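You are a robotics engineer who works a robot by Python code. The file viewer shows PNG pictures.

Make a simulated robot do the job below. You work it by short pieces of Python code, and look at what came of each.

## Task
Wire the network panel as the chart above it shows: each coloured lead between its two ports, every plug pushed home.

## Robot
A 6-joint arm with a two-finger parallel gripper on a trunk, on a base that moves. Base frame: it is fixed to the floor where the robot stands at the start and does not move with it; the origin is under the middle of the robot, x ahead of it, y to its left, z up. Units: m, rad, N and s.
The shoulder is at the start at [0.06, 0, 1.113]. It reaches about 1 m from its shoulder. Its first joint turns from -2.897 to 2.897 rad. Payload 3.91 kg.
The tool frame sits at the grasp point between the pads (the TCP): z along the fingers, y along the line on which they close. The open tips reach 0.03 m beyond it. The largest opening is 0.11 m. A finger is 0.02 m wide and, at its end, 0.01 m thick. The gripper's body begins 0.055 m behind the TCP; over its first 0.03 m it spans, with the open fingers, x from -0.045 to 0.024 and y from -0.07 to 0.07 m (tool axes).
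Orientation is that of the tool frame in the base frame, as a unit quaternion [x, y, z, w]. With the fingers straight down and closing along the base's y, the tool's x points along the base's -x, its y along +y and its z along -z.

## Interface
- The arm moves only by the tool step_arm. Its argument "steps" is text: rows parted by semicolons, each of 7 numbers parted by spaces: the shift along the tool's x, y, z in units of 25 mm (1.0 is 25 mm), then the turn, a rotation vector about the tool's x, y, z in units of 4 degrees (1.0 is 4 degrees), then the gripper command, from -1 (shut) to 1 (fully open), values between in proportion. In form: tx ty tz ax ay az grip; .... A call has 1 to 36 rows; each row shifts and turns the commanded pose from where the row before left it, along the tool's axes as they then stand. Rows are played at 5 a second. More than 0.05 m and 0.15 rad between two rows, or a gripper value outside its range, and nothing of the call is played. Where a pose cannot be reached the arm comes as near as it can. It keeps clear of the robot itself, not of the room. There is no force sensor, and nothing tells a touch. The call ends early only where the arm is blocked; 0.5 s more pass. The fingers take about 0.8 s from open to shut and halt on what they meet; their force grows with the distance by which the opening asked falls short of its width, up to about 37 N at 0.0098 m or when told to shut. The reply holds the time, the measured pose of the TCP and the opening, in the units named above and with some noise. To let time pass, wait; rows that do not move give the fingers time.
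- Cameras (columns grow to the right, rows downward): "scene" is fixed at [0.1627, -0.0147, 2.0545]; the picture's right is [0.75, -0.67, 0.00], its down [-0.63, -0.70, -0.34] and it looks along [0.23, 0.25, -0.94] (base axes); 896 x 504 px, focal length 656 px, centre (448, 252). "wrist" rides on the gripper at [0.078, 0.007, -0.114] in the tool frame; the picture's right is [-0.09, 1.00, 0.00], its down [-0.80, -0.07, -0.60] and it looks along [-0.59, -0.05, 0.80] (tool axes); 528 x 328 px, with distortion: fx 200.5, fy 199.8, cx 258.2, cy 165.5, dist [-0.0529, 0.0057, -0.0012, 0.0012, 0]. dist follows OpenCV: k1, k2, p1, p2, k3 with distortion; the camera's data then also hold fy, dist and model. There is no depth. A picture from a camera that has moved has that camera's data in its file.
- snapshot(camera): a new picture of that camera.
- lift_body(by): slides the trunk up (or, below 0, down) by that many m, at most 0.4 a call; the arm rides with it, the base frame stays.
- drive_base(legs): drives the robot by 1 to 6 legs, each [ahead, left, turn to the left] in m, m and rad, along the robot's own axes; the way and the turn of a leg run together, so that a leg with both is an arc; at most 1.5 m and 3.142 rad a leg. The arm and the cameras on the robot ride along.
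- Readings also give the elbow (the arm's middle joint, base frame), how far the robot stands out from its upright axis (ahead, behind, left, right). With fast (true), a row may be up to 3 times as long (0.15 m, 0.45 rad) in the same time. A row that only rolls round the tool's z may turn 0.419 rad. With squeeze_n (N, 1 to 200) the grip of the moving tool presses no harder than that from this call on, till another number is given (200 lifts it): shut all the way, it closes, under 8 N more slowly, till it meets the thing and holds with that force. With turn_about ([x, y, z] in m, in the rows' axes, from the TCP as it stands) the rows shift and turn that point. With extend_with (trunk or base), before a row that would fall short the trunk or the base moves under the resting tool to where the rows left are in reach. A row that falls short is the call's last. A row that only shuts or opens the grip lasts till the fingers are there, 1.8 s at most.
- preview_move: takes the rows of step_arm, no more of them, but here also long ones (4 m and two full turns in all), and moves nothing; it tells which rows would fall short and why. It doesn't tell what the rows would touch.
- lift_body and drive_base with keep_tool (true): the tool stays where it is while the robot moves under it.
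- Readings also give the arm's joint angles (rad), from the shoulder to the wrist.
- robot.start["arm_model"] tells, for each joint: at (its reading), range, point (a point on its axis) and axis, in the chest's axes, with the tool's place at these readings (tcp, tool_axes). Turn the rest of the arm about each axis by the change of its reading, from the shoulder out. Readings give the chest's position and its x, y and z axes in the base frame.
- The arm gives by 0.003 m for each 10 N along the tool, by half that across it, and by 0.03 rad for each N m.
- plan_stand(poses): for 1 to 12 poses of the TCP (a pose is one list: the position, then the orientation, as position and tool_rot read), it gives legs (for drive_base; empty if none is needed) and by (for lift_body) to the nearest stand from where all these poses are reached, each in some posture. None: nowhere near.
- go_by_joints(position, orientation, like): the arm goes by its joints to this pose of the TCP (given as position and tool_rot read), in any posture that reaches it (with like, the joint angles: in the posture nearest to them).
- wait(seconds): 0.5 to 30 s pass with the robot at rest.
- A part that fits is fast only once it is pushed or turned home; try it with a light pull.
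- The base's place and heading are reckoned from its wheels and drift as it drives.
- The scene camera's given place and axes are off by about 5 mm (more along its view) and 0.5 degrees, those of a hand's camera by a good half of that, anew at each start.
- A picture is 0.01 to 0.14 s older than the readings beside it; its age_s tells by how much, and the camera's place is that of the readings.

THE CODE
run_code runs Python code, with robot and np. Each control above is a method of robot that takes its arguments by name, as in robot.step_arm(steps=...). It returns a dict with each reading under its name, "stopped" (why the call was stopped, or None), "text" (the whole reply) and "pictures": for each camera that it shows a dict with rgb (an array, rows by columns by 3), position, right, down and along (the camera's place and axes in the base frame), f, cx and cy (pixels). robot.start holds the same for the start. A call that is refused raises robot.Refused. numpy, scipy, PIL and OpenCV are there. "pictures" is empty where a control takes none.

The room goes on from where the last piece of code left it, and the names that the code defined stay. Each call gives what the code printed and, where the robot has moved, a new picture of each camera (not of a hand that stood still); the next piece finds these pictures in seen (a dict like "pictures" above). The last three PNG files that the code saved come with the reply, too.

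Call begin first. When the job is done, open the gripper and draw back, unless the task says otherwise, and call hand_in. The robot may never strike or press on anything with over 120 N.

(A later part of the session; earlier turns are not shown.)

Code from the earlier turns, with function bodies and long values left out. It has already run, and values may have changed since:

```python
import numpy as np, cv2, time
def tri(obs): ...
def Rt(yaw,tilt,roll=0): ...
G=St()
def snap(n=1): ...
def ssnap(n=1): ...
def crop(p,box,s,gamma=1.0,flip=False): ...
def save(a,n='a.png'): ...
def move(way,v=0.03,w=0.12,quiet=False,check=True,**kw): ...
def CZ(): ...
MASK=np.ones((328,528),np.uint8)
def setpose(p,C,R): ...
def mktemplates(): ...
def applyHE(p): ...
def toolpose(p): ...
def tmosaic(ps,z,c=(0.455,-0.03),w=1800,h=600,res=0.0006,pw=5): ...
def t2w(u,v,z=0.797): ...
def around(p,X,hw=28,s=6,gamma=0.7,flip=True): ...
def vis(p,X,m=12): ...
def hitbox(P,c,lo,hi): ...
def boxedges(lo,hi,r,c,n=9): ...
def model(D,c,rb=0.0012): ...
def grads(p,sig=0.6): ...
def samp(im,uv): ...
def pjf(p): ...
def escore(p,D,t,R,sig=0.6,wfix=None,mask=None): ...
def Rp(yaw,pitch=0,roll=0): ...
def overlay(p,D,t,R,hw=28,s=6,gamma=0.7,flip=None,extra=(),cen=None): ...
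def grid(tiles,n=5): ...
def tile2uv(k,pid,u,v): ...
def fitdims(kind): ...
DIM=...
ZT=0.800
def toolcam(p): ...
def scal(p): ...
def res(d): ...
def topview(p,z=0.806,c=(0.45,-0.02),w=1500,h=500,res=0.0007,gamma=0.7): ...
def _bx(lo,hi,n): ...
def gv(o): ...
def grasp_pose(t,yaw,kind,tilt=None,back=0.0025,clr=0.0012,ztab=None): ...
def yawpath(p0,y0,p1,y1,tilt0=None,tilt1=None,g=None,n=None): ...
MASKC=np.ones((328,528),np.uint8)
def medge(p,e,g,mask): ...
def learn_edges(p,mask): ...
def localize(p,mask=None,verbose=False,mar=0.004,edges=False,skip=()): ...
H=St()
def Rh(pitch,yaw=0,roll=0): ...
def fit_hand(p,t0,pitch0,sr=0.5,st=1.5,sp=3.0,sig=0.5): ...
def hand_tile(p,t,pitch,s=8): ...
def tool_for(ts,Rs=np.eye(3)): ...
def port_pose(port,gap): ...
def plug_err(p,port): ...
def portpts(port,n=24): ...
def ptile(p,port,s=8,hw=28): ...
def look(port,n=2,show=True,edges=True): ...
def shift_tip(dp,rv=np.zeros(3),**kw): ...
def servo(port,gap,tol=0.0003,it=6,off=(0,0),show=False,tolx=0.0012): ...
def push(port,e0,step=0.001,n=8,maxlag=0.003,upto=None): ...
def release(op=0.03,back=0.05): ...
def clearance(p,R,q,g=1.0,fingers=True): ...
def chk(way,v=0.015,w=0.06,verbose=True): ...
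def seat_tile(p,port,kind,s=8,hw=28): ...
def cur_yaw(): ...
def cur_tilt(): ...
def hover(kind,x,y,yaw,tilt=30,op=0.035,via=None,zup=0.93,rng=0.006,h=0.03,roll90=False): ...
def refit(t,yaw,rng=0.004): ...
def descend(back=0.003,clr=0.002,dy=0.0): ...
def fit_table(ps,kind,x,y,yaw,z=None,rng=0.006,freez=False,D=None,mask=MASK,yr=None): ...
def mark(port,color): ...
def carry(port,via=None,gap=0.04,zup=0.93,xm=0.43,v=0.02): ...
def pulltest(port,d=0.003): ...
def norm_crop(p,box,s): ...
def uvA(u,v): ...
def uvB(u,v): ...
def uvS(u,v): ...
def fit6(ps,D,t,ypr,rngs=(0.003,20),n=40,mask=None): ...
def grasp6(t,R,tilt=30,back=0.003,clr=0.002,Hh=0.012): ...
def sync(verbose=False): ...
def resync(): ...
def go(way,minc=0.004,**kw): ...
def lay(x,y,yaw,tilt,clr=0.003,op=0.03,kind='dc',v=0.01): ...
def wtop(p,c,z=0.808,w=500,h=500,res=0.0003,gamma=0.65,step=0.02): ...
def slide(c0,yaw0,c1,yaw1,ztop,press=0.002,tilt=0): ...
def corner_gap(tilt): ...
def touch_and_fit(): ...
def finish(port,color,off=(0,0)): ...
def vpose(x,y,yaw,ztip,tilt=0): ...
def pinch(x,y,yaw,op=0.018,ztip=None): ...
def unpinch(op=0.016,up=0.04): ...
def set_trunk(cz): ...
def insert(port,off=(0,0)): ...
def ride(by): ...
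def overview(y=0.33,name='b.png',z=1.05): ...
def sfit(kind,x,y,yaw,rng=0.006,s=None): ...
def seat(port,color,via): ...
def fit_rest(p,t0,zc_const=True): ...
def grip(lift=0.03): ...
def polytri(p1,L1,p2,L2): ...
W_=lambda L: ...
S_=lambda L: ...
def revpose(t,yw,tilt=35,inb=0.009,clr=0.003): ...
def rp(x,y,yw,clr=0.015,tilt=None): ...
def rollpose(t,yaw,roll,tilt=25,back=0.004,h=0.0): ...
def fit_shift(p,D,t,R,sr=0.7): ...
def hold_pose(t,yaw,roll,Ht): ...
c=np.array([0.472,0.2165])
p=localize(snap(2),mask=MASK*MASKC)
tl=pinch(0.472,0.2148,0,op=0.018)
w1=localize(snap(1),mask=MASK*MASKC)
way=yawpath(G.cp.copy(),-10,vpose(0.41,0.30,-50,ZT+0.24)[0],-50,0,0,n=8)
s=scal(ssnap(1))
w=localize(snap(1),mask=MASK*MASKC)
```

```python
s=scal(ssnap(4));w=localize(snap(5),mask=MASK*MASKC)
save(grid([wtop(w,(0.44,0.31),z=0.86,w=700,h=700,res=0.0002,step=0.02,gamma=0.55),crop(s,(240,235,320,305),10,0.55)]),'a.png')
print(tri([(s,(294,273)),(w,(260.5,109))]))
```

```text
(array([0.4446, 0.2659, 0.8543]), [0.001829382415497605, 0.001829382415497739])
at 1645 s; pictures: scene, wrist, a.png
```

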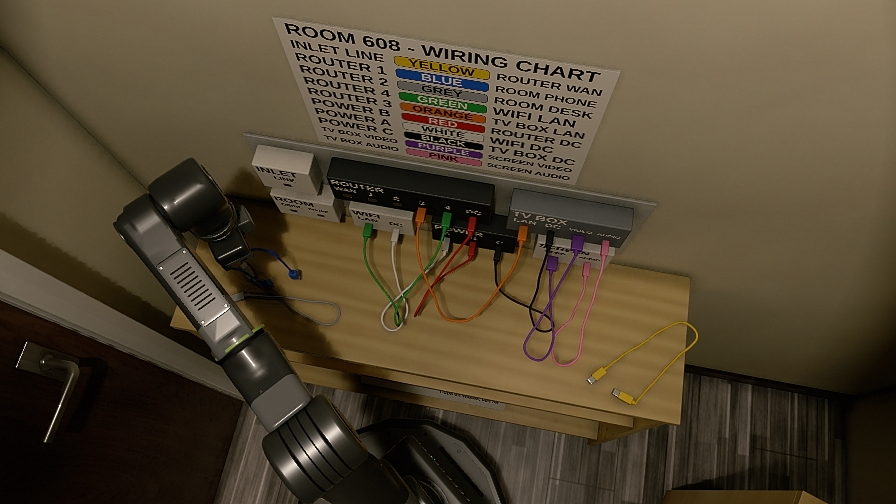

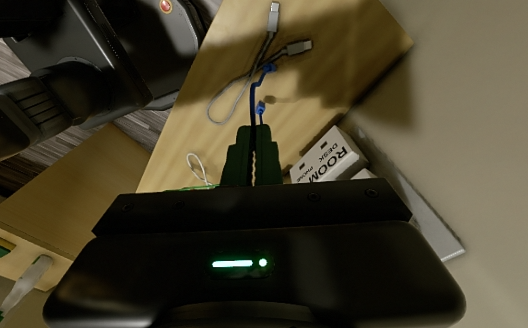

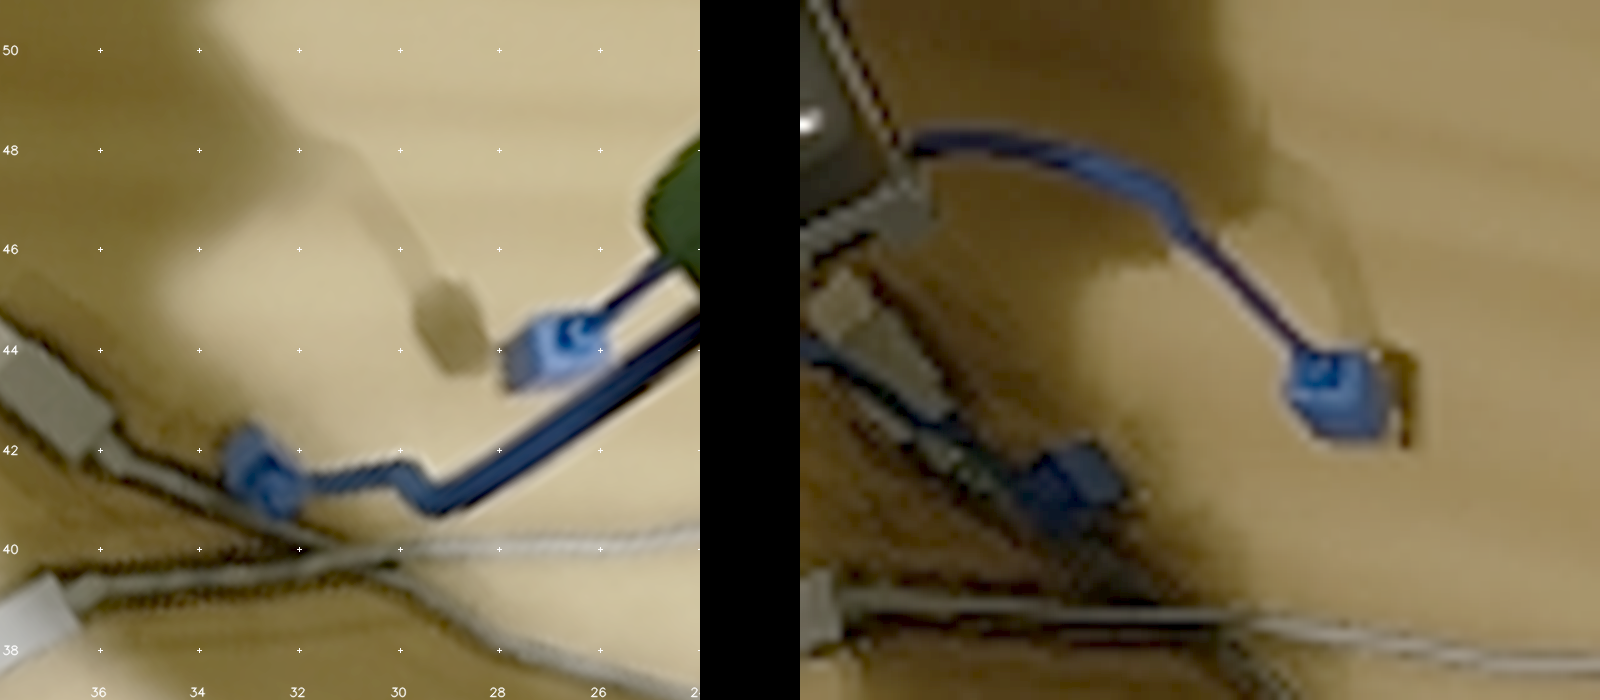

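```python
def vr(x,y,z,yaw,roll=0,tilt=0):
    R=Rt(yaw,tilt,roll);return (np.array([x,y,z])-R[:,2]*0.0303,R)
A=np.array([0.487,0.302]);dd=np.array([np.cos(np.radians(200)),np.sin(np.radians(200))])
w0=[vr(A[0],A[1],1.04,-62,15)]
w1=[vr(A[0],A[1],1.02,-62,15)]
for th in (10,20,30,40,50):
    q=A+dd*0.222*np.sin(np.radians(th));w1.append(vr(q[0],q[1],0.80+0.212*np.cos(np.radians(th)),-64,12))
w2=[]
for th in (60,70,80,87):
    q=A+dd*0.222*np.sin(np.radians(th));w2.append(vr(q[0],q[1],0.80+0.212*np.cos(np.radians(th)),-66,0))
chk(w0+w1+w2)
go(w0,v=0.004,w=0.03,quiet=True);robot.wait(seconds=2)
s=scal(ssnap(1));w=localize(snap(1),mask=MASK*MASKC)
save(grid([wtop(w,(0.47,0.30),z=0.85,w=700,h=700,res=0.0003,step=0.02,gamma=0.55),crop(s,(240,200,360,320),6,0.55)]),'a.png')
```

```text
clear 0.020 table 15 sv 0.124 qmin [-1.68  0.09  0.    0.84 -0.12  1.17  1.77] qmax [-1.45  0.42  0.    1.79 -0.    1.83  2.19]
at 1651 s; pictures: scene, wrist, a.png
```

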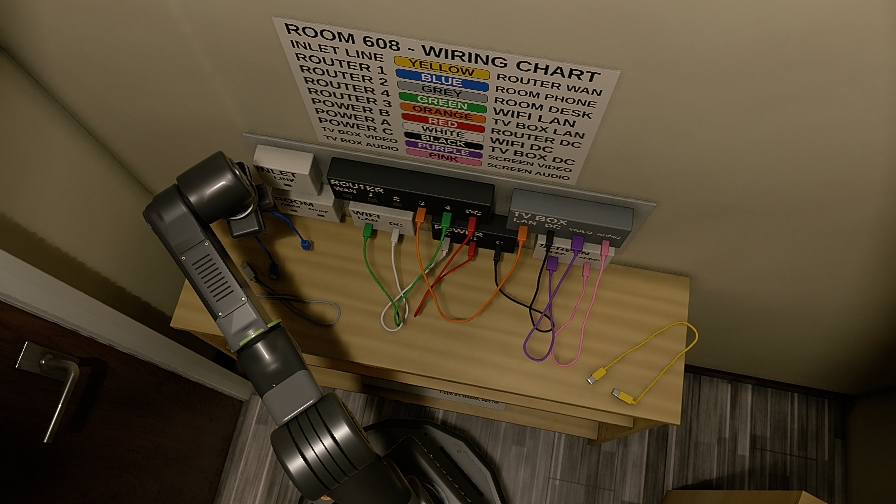

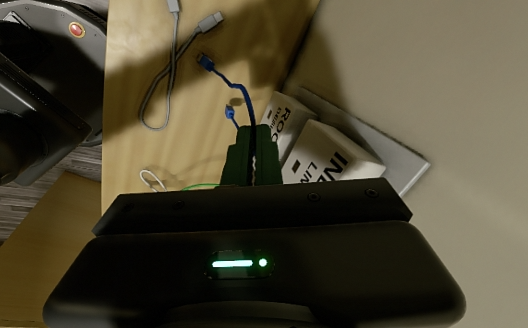

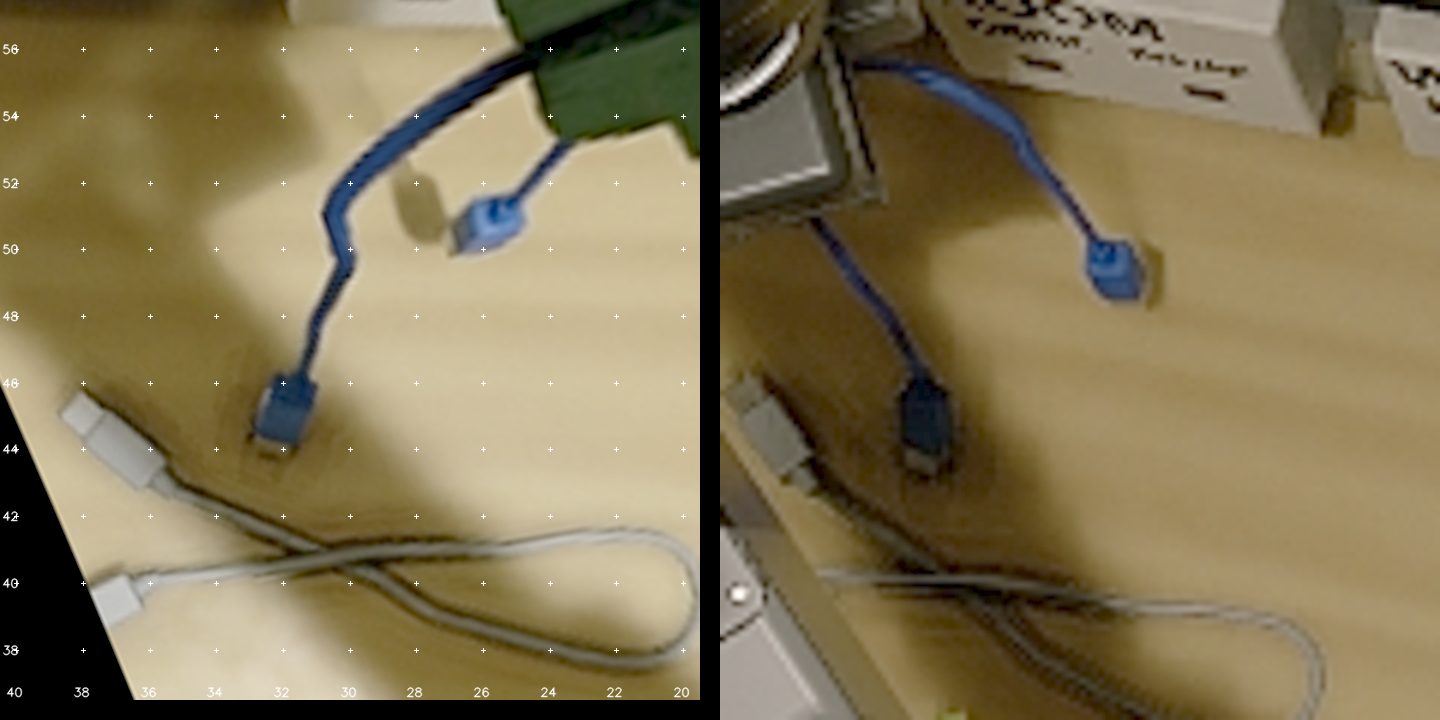

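```python
A=np.array([0.495,0.300])
go([vr(A[0],A[1],1.07,-62,15)],v=0.003,quiet=True);robot.wait(seconds=4)
s0=scal(ssnap(1))
def at(d,z,yw=-63,r=13): q=A+dd*d;return vr(q[0],q[1],z,yw,r)
w1=[at(0,1.046),at(0.014,1.038),at(0.026,1.016)]+[at(0.008+0.222*np.sin(np.radians(th)),0.80+0.212*np.cos(np.radians(th))) for th in (15,25,35,45)]
go(w1,v=0.004,w=0.03,quiet=True)
s=scal(ssnap(1));w=localize(snap(1),mask=MASK*MASKC)
save(grid([crop(s0,(240,200,360,320),5,0.55),crop(s,(240,200,360,320),5,0.55),wtop(w,(0.47,0.30),z=0.81,w=600,h=600,res=0.0003,step=0.02,gamma=0.55)]),'a.png')
```

```text
at 1671 s; pictures: scene, wrist, a.png
```

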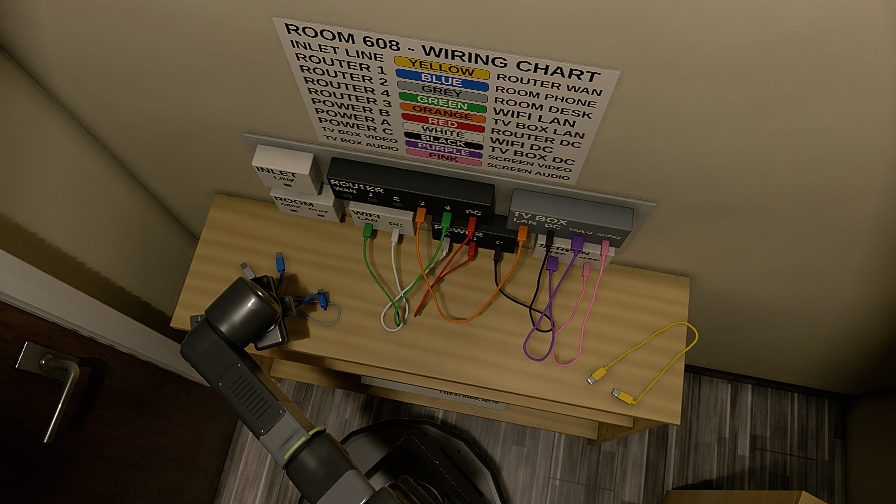

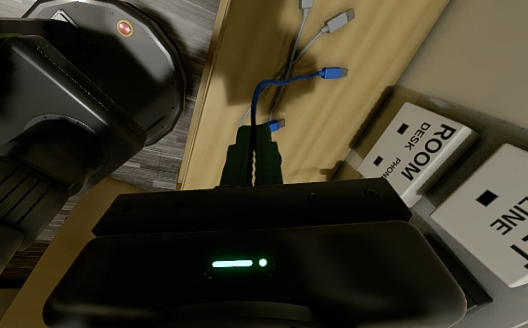

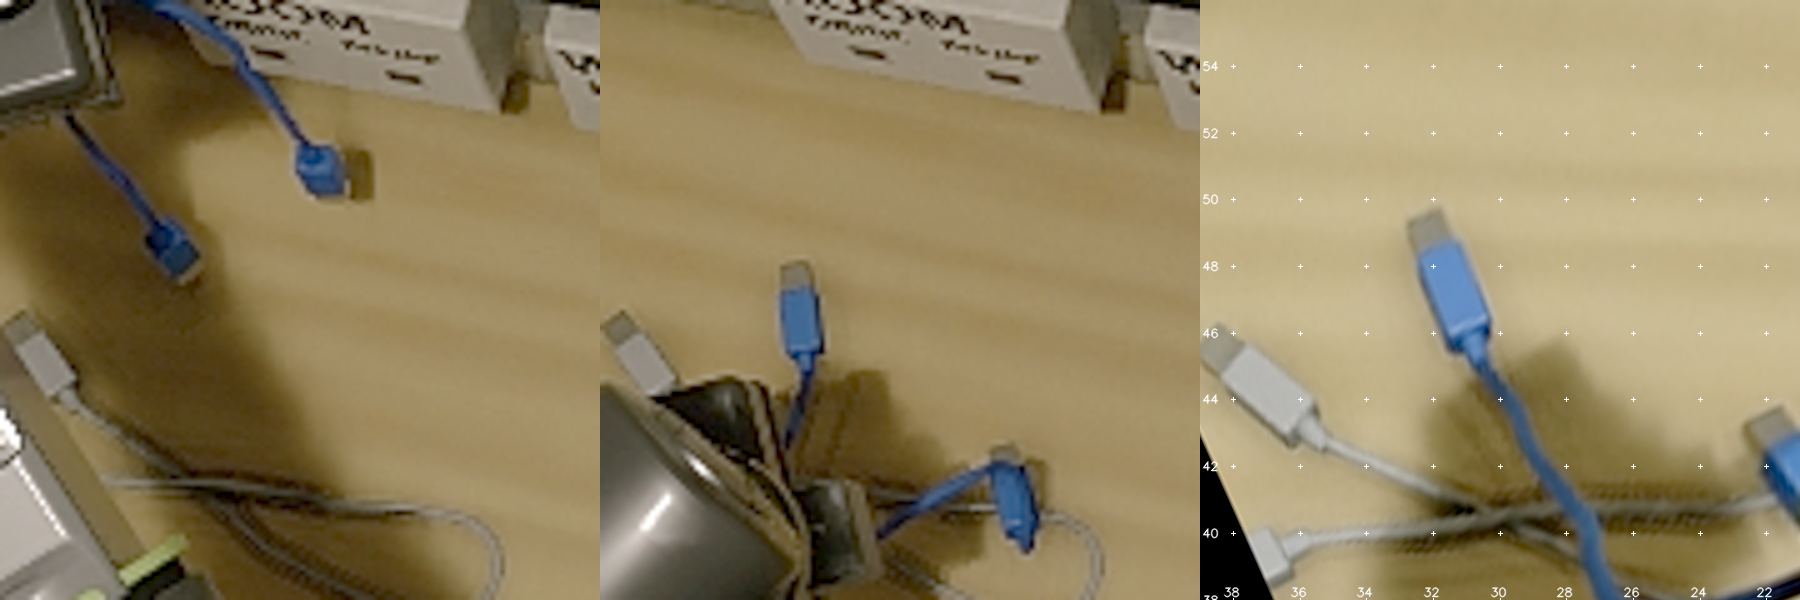

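```python
print(G.cp)
w2=[vr(0.325,0.245,0.91,-63,20),vr(0.312,0.24,0.87,-63,22)]
chk(w2)
go(w2,v=0.004,w=0.03,quiet=True)
s=scal(ssnap(1));w=localize(snap(1),mask=MASK*MASKC)
save(grid([crop(s,(240,230,390,360),5,0.55),wtop(w,(0.42,0.26),z=0.81,w=650,h=650,res=0.0004,step=0.02,gamma=0.55)]),'a.png')
```

```text
[0.334  0.2404 0.9793]
clear 0.071 table 10 sv 0.108 qmin [-1.76  0.03  0.    1.58 -0.28  0.95  2.15] qmax [-1.66  0.07  0.    1.87 -0.15  1.26  2.34]
at 1676 s; pictures: scene, wrist, a.png
```

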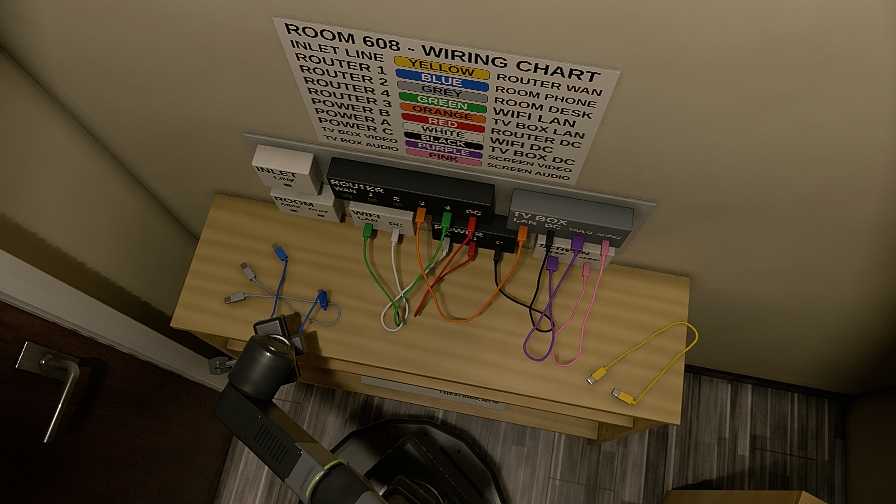

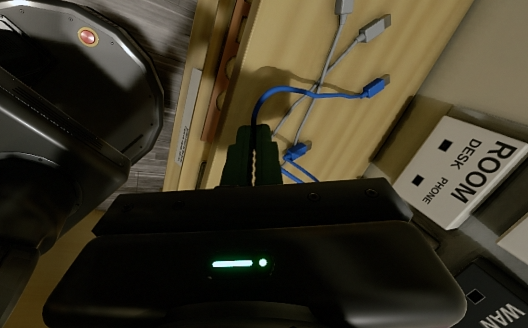

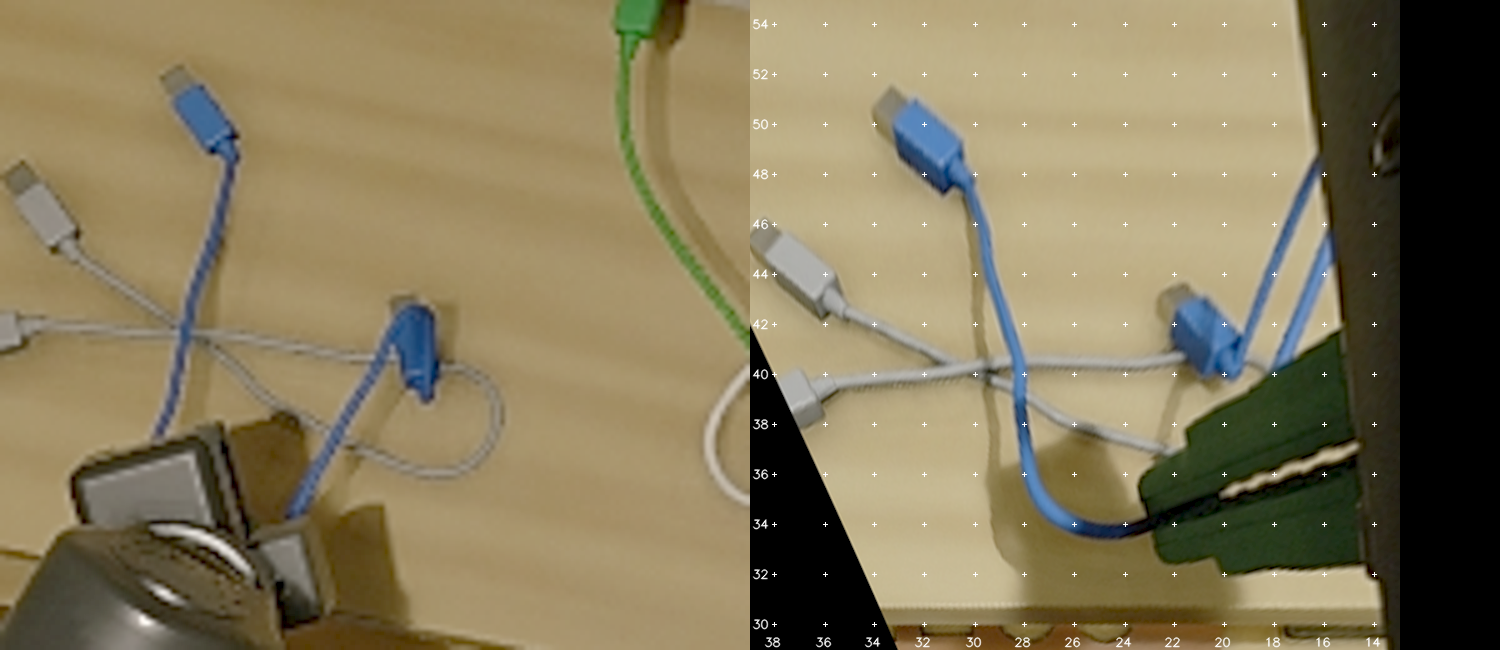

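```python
w2=[vr(0.295,0.275,0.84,-63,18),vr(0.293,0.28,0.812,-63,12)]
chk(w2)
go(w2,v=0.004,w=0.03,quiet=True,minc=0.002)
s0=scal(ssnap(1));w0=localize(snap(1),mask=MASK*MASKC)
save(grid([crop(s0,(240,230,390,360),5,0.55),wtop(w0,(0.40,0.26),z=0.81,w=650,h=650,res=0.0004,step=0.02,gamma=0.55)]),'a.png')
```

```text
clear 0.020 table 14 sv 0.109 qmin [-1.82  0.06  0.    1.8  -0.28  0.94  2.33] qmax [-1.77  0.22  0.    1.86 -0.16  0.97  2.41]
at 1681 s; pictures: scene, wrist, a.png
```

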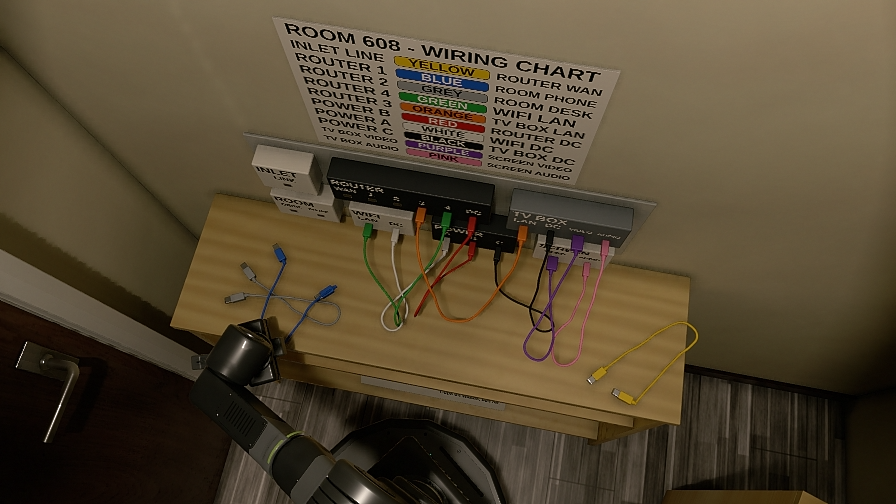

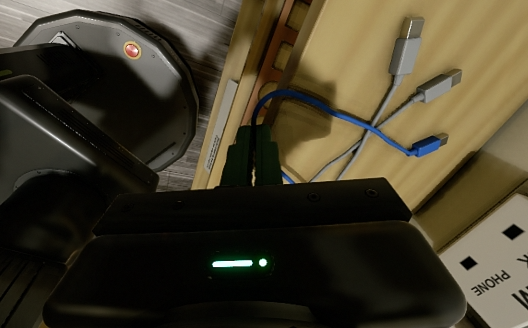

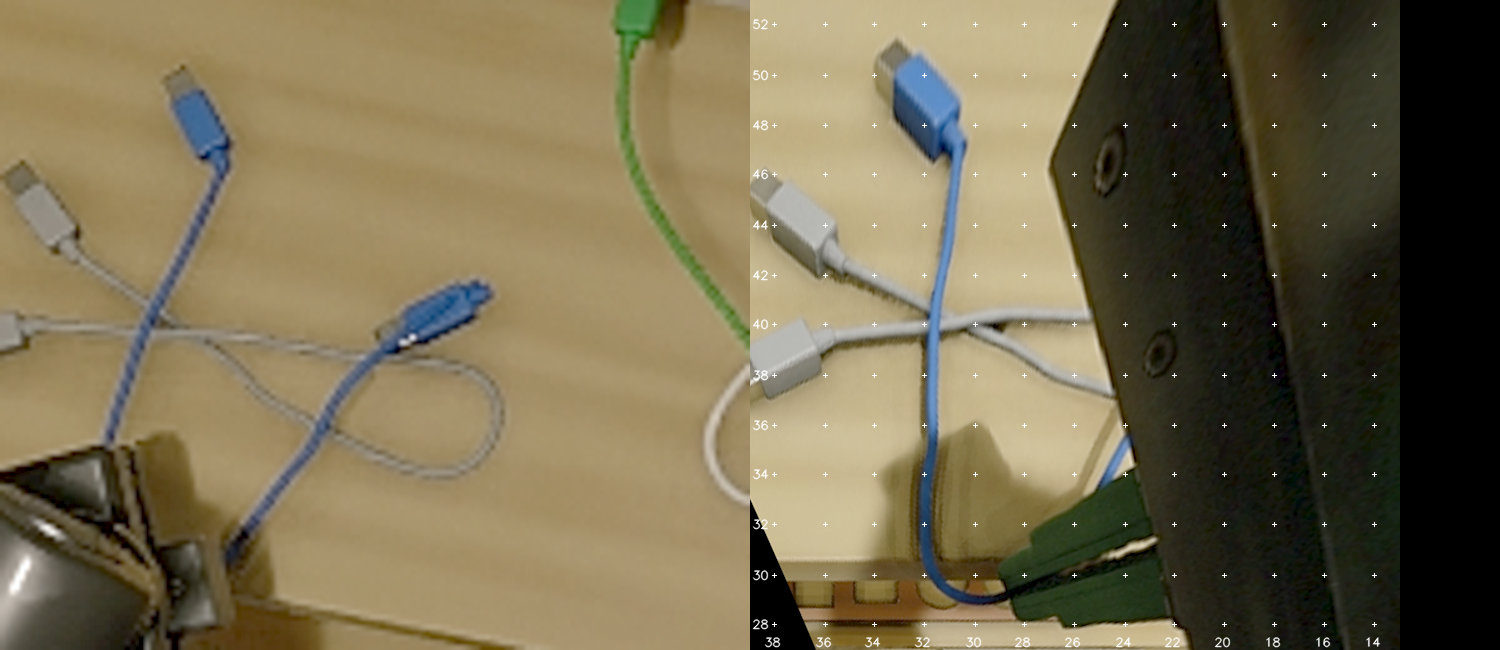

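```python
w2=[vr(0.285,0.30,0.84,-65,12),vr(0.29,0.36,0.86,-72,12),vr(0.315,0.42,0.85,-76,12)]
chk(w2)
go(w2,v=0.005,w=0.03,quiet=True,minc=0.002)
s0=scal(ssnap(1));w0=localize(snap(1),mask=MASK*MASKC)
save(grid([crop(s0,(210,230,360,360),5,0.55),wtop(w0,(0.40,0.32),z=0.81,w=650,h=650,res=0.0004,step=0.02,gamma=0.55)]),'a.png')
```

```text
clear 0.030 table 14 sv 0.125 qmin [-1.89  0.21  0.    1.35 -0.19  1.    2.36] qmax [-1.81  0.48  0.    1.77 -0.16  1.21  2.63]
at 1690 s; pictures: scene, wrist, a.png
```

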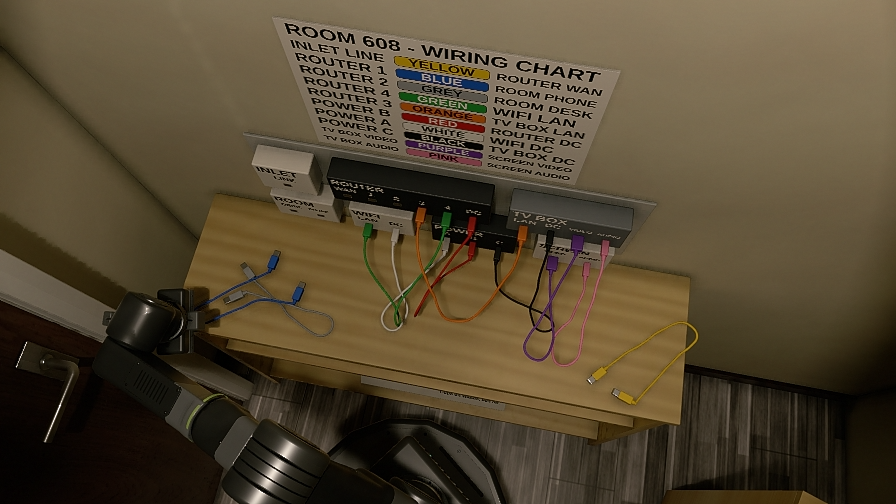

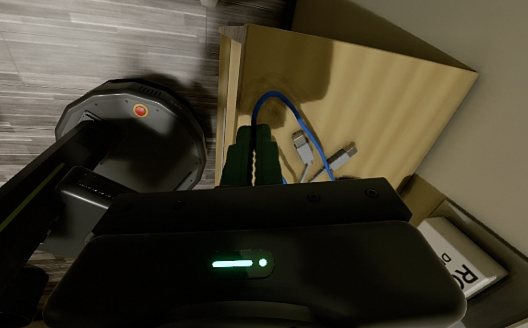

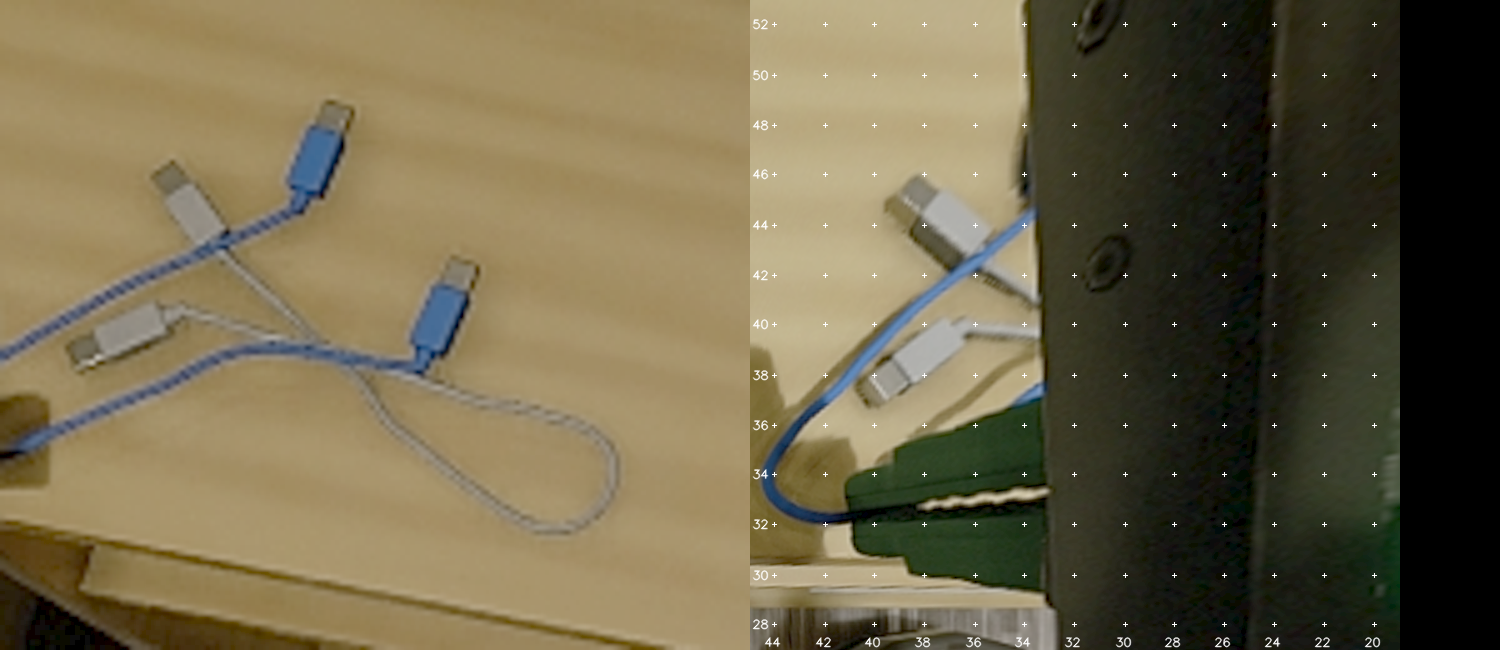

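```python
go([vr(0.318,0.424,0.808,-76,8)],v=0.004,quiet=True,minc=0.002)
move([(G.cp,G.cR,gv(0.009))]+[(G.cp,G.cR)]*3+[(G.cp,G.cR,gv(0.016))]+[(G.cp,G.cR)]*3,check=False,quiet=True)
go([(G.cp+[0,0,0.05],G.cR)],v=0.008,quiet=True,minc=0.001)
s=scal(ssnap(2))
p0=G.cp.copy()
go(yawpath(p0,-76,np.array([0.44,0.30,0.93]),-10,0,10,n=11),quiet=True)
pa=localize(snap(3),mask=MASK*MASKC)
save(grid([crop(s,(190,230,360,360),5,0.55),wtop(pa,(0.43,0.31),z=0.81,w=750,h=650,res=0.0003,step=0.02,gamma=0.55)]),'a.png')
```

```text
at 1700 s; pictures: scene, wrist, a.png
```

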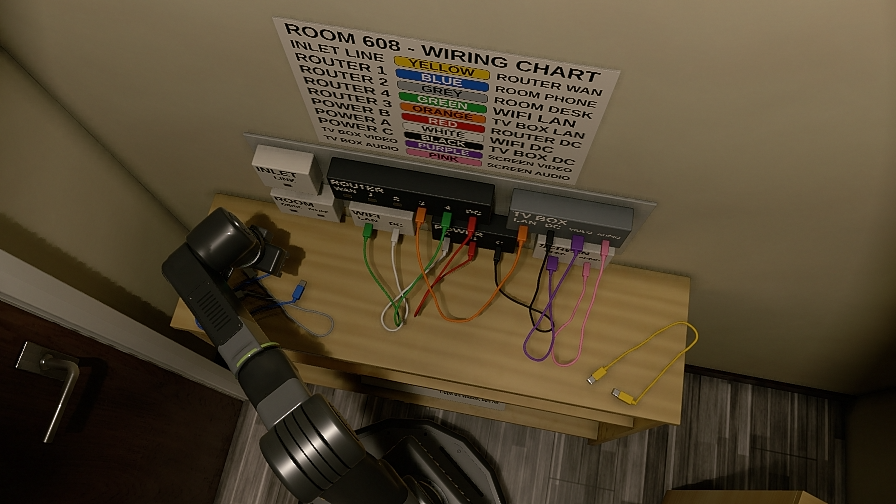

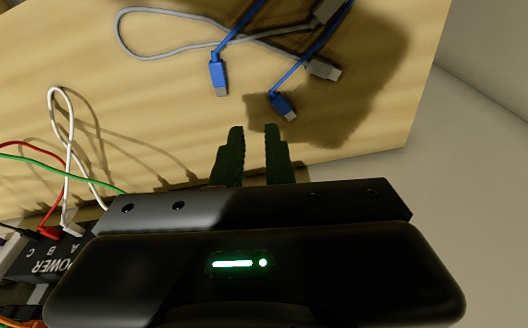

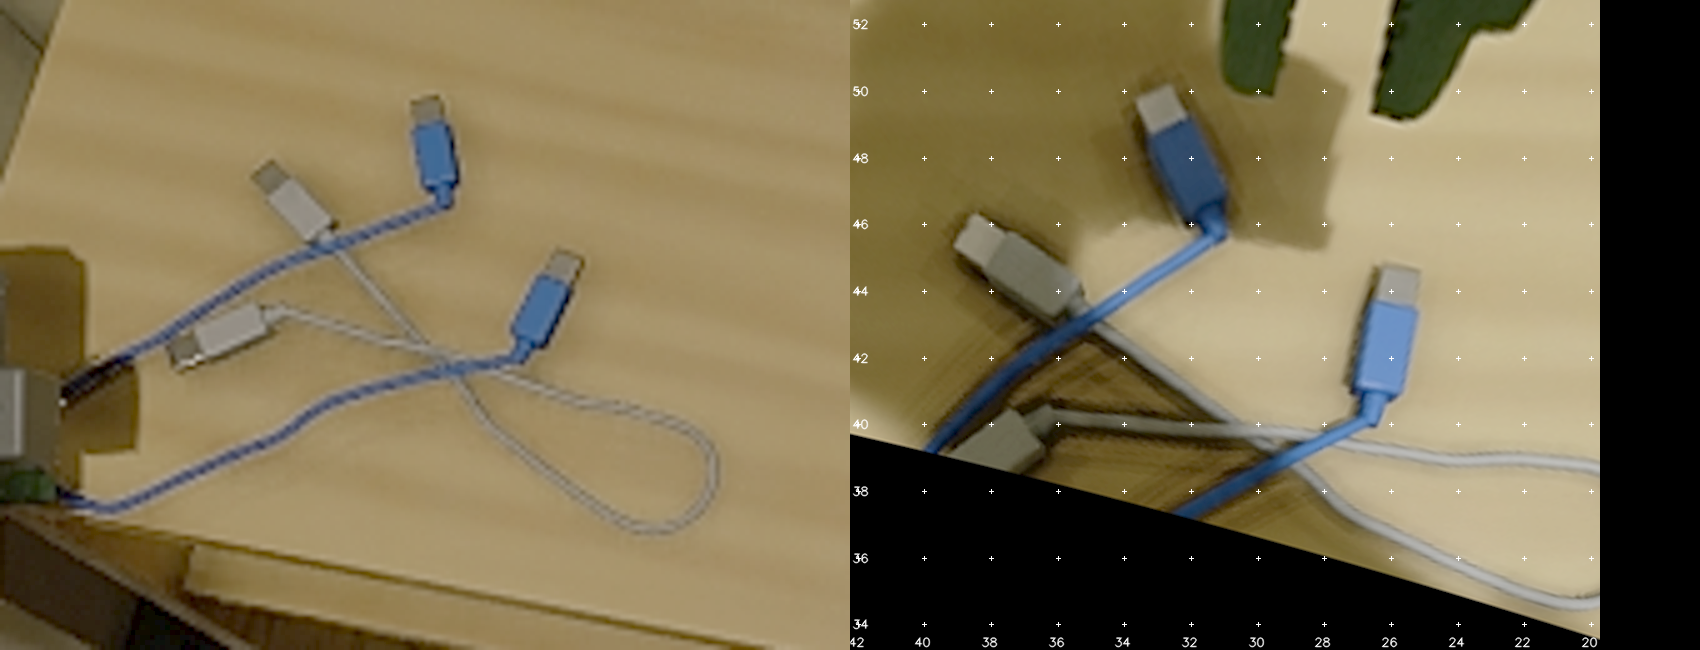

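```python
for (x,y,yw) in ((0.436,0.259,-10),(0.49,0.327,25)):
    t,y1,sc=fit_table([pa],'rj',x,y,yw,rng=0.004);print(t,y1,sc, fit6([pa,s],DIM['rj'],t,(y1,0,0),rngs=(0.001,6)))
t,y1,sc=fit_table([pa],'rj',0.436,0.259,-10,rng=0.004)
tl=[hover('rj',t[0],t[1],y1,tilt=25,op=0.028,zup=0.90,rng=0.003)]
tl.append(descend(back=0.004,clr=0.003))
save(grid(tl),'a.png')
```

```text
[0.4356 0.2586 0.806 ] -13.142235264109265 0.33020725719210503 (array([0.435 , 0.2592, 0.8077]), array([-13.0528,   0.183 ,  -1.5701]), np.float64(0.3329366069230619))
[0.4894 0.3263 0.806 ] 24.680095170821982 0.2933395049171672 (array([0.4888, 0.3264, 0.8076]), array([24.8709,  1.1496, -3.6806]), np.float64(0.3200428149627813))
fit [0.4352 0.2601 0.806 ] yaw -11.8 score 0.267 moved [-0.4  1.6] 1.3
fit [0.4353 0.26   0.806 ] yaw -11.7 score 0.276 moved [ 0.2 -0.2] 0.1
left to go [-0.2 -0.7 -2.3]
fit [0.4333 0.2596 0.806 ] yaw -11.3 score 0.278 moved [-2.  -0.4] 0.4
corner z 0.8022 plug in tool [-0.0121 -0.0001  0.0335]
at 1705 s; pictures: scene, wrist, a.png
```

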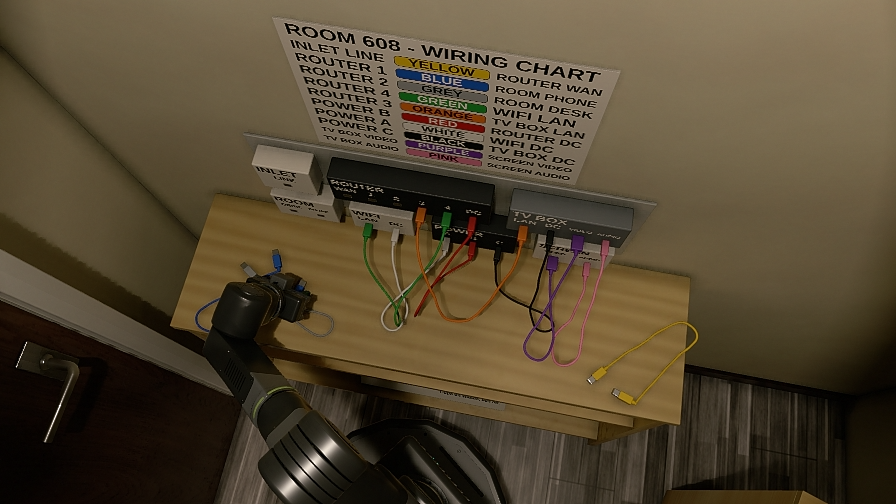

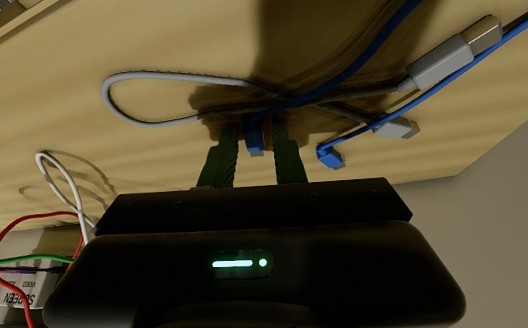

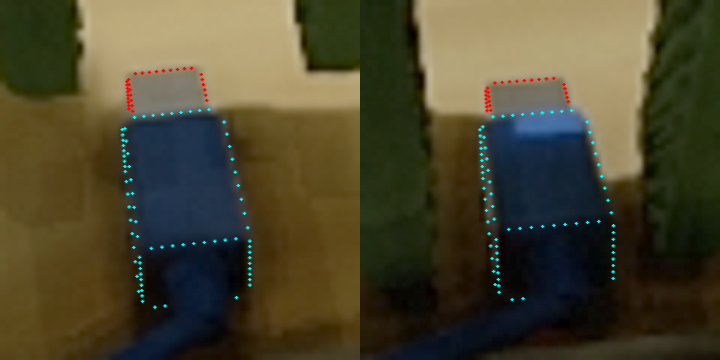

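```python
tl=grip(lift=0.03)
print(H.t,H.pitch,G.open)
assert 0.0130<G.open<0.0145
via=[(np.array([0.42,0.255,0.91]),Rt(-6,25)),(np.array([0.45,0.24,0.925]),Rt(0,25))]
tl.append(carry('PHONE',via=via,v=0.01))
save(grid(tl),'a.png')
```

```text
resting: corner z 0.8021 plug in tool [-0.0123 -0.0005  0.0336] yaw off -0.1 score 0.278
free pitch -0.9 score 0.279 [-0.0123 -0.0005  0.0337]
shut 0.0136 [-0.0123 -0.0002  0.0338] pitch -1.5 score 0.243
lifted 0.0136 [-0.0123 -0.0002  0.0338] pitch -0.5 score 0.260
[-0.0123 -0.0001  0.0338] 0.0 0.0136
loc 5 0 rms 0.22 [ 1.8  -0.42  0.15] [ 0.04 -0.09  0.06]
['DESK', 'lPA', 'lPB', 't11', 't12'] 11
in hand 0.0136 [-0.0122 -0.0002  0.0339] pitch -0.5 score 0.264 change [ 0.05 -0.1   0.05 -0.27]
at 1713 s; pictures: scene, wrist, a.png
```

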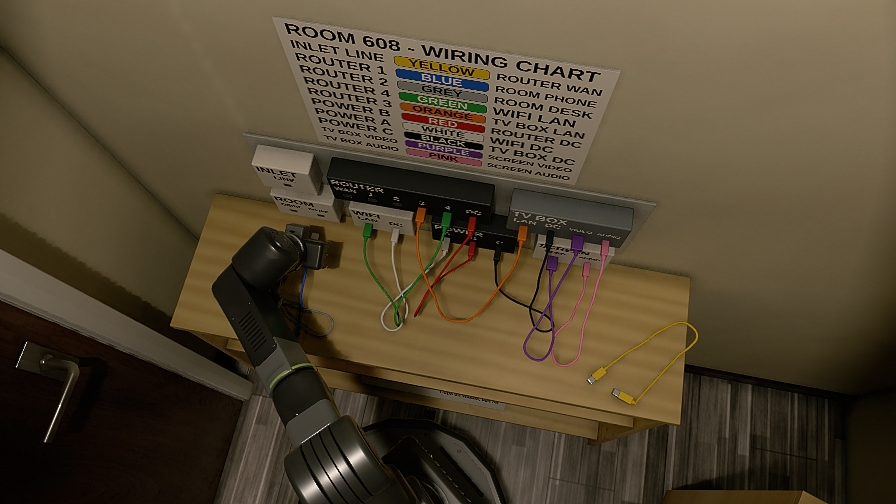

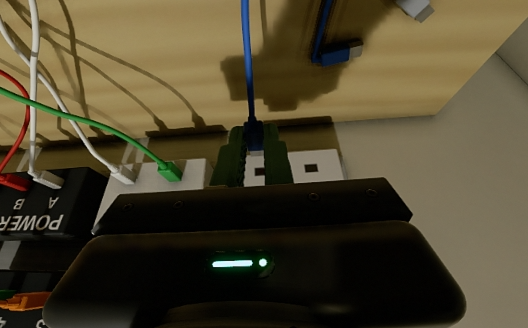

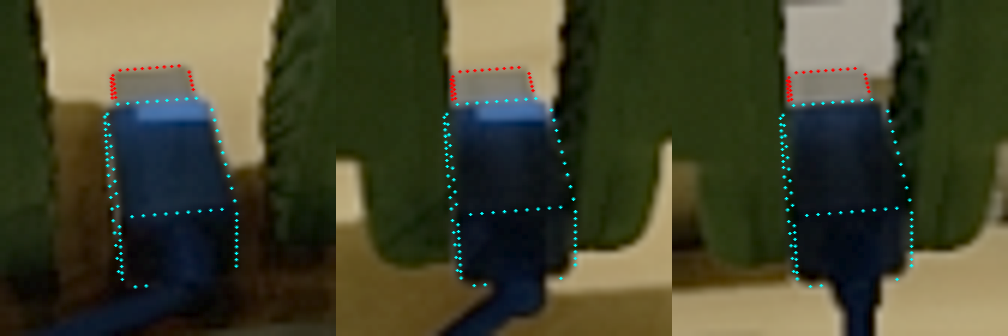

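```python
pB,e,a=servo('PHONE',0.012,tol=0.0005);tl=[ptile(pB,'PHONE',6)]
tl+=finish('PHONE','blue')
save(grid(tl),'a.png')
```

```text
servo 2 tip err [-11.54   0.17  -0.35] ang [-0.2 -0.1 -0.3] sd [0.17 0.08 0.13] n 2 9 rms 0.8
servo 7 tip err [-2.31 -0.07 -0.24] ang [0.1 0.1 0.1] sd [0.18 0.13 0.17] n 0 9 rms 1.3
depth/lag -1.2/0.1(0.5,0.7) 0.7/-0.6(0.3,0.5) 0.7/0.6(0.3,0.5) 1.6/0.9(0.3,0.5) 1.9/1.8(0.8,1.0) 3.7/1.2(0.5,0.5) 5.1/1.4(0.6,0.5) 5.6/2.5(0.6,0.5) 6.1/3.6(0.6,0.6) 7.0/4.3(0.5,0.7) 7.4/5.4(0.5,0.6) 11.3/3.2(0.5,0.5) 11.5/4.6(0.5,0.5) 11.5/6.2(0.5,0.5)
in hand [-0.0128 -0.0002  0.0339] pitch 0.6 change [ 0.4  -0.1  -0.22  0.29] ang [-0.   0.9  0.2] n 3 8
home
pull test: 11.5 -> 11.4 -> 11.5
released; plugged: 15
at 1746 s; pictures: scene, wrist, a.png
```

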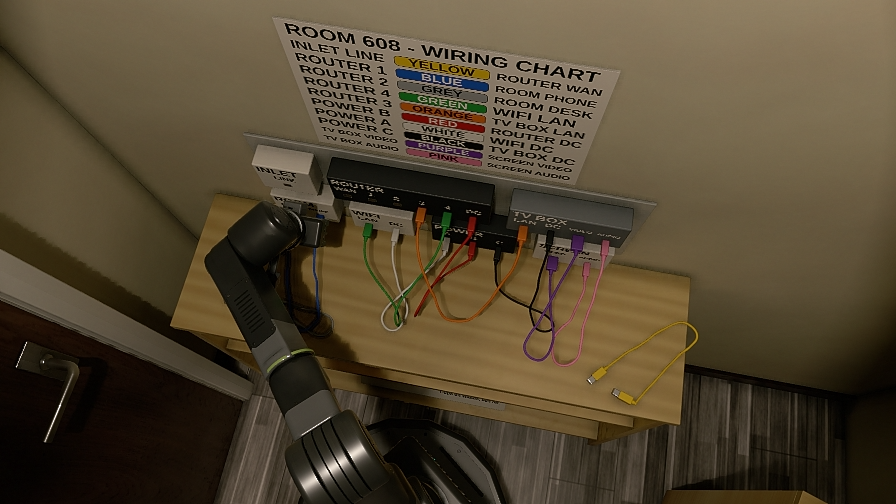

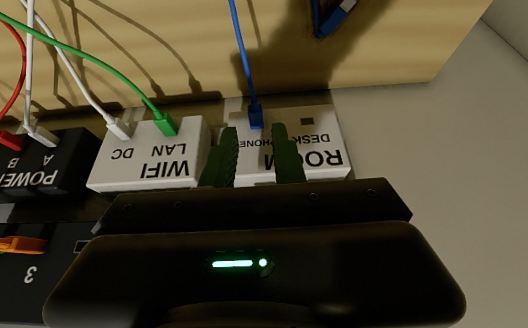

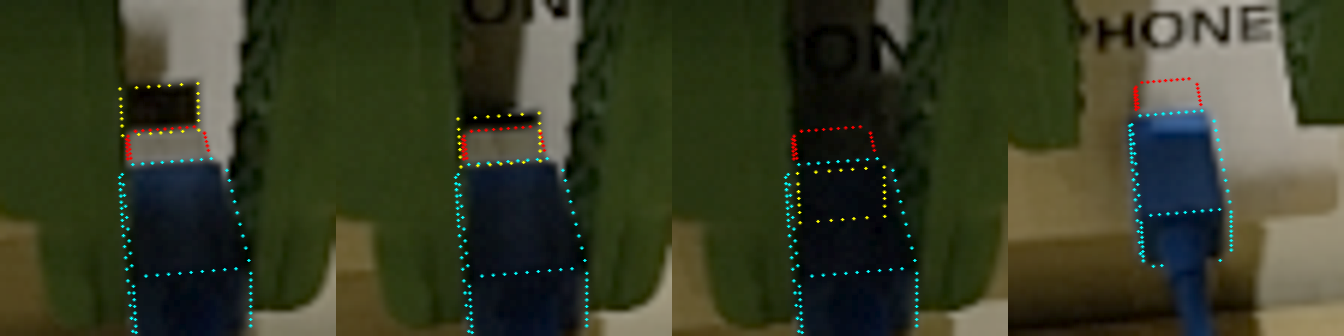

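```python
go([(np.array([0.47,0.27,0.98]),Rt(0,18)),(np.array([0.455,0.34,0.93]),Rt(0,5))],quiet=True)
pa=localize(snap(3),mask=MASK*MASKC)
go([(np.array([0.42,0.43,0.95]),Rt(0,5))],quiet=True)
pb=localize(snap(3),mask=MASK*MASKC);s=scal(ssnap(2))
save(grid([wtop(pa,(0.45,0.32),z=0.81,w=700,h=650,res=0.0003,step=0.02,gamma=0.55),wtop(pb,(0.43,0.32),z=0.81,w=800,h=650,res=0.0004,step=0.02,gamma=0.55)]),'a.png')
save(topview(s,c=(0.45,0.25),w=900,h=650,res=0.0005),'b.png')
```

```text
at 1751 s; pictures: scene, wrist, a.png, b.png
```

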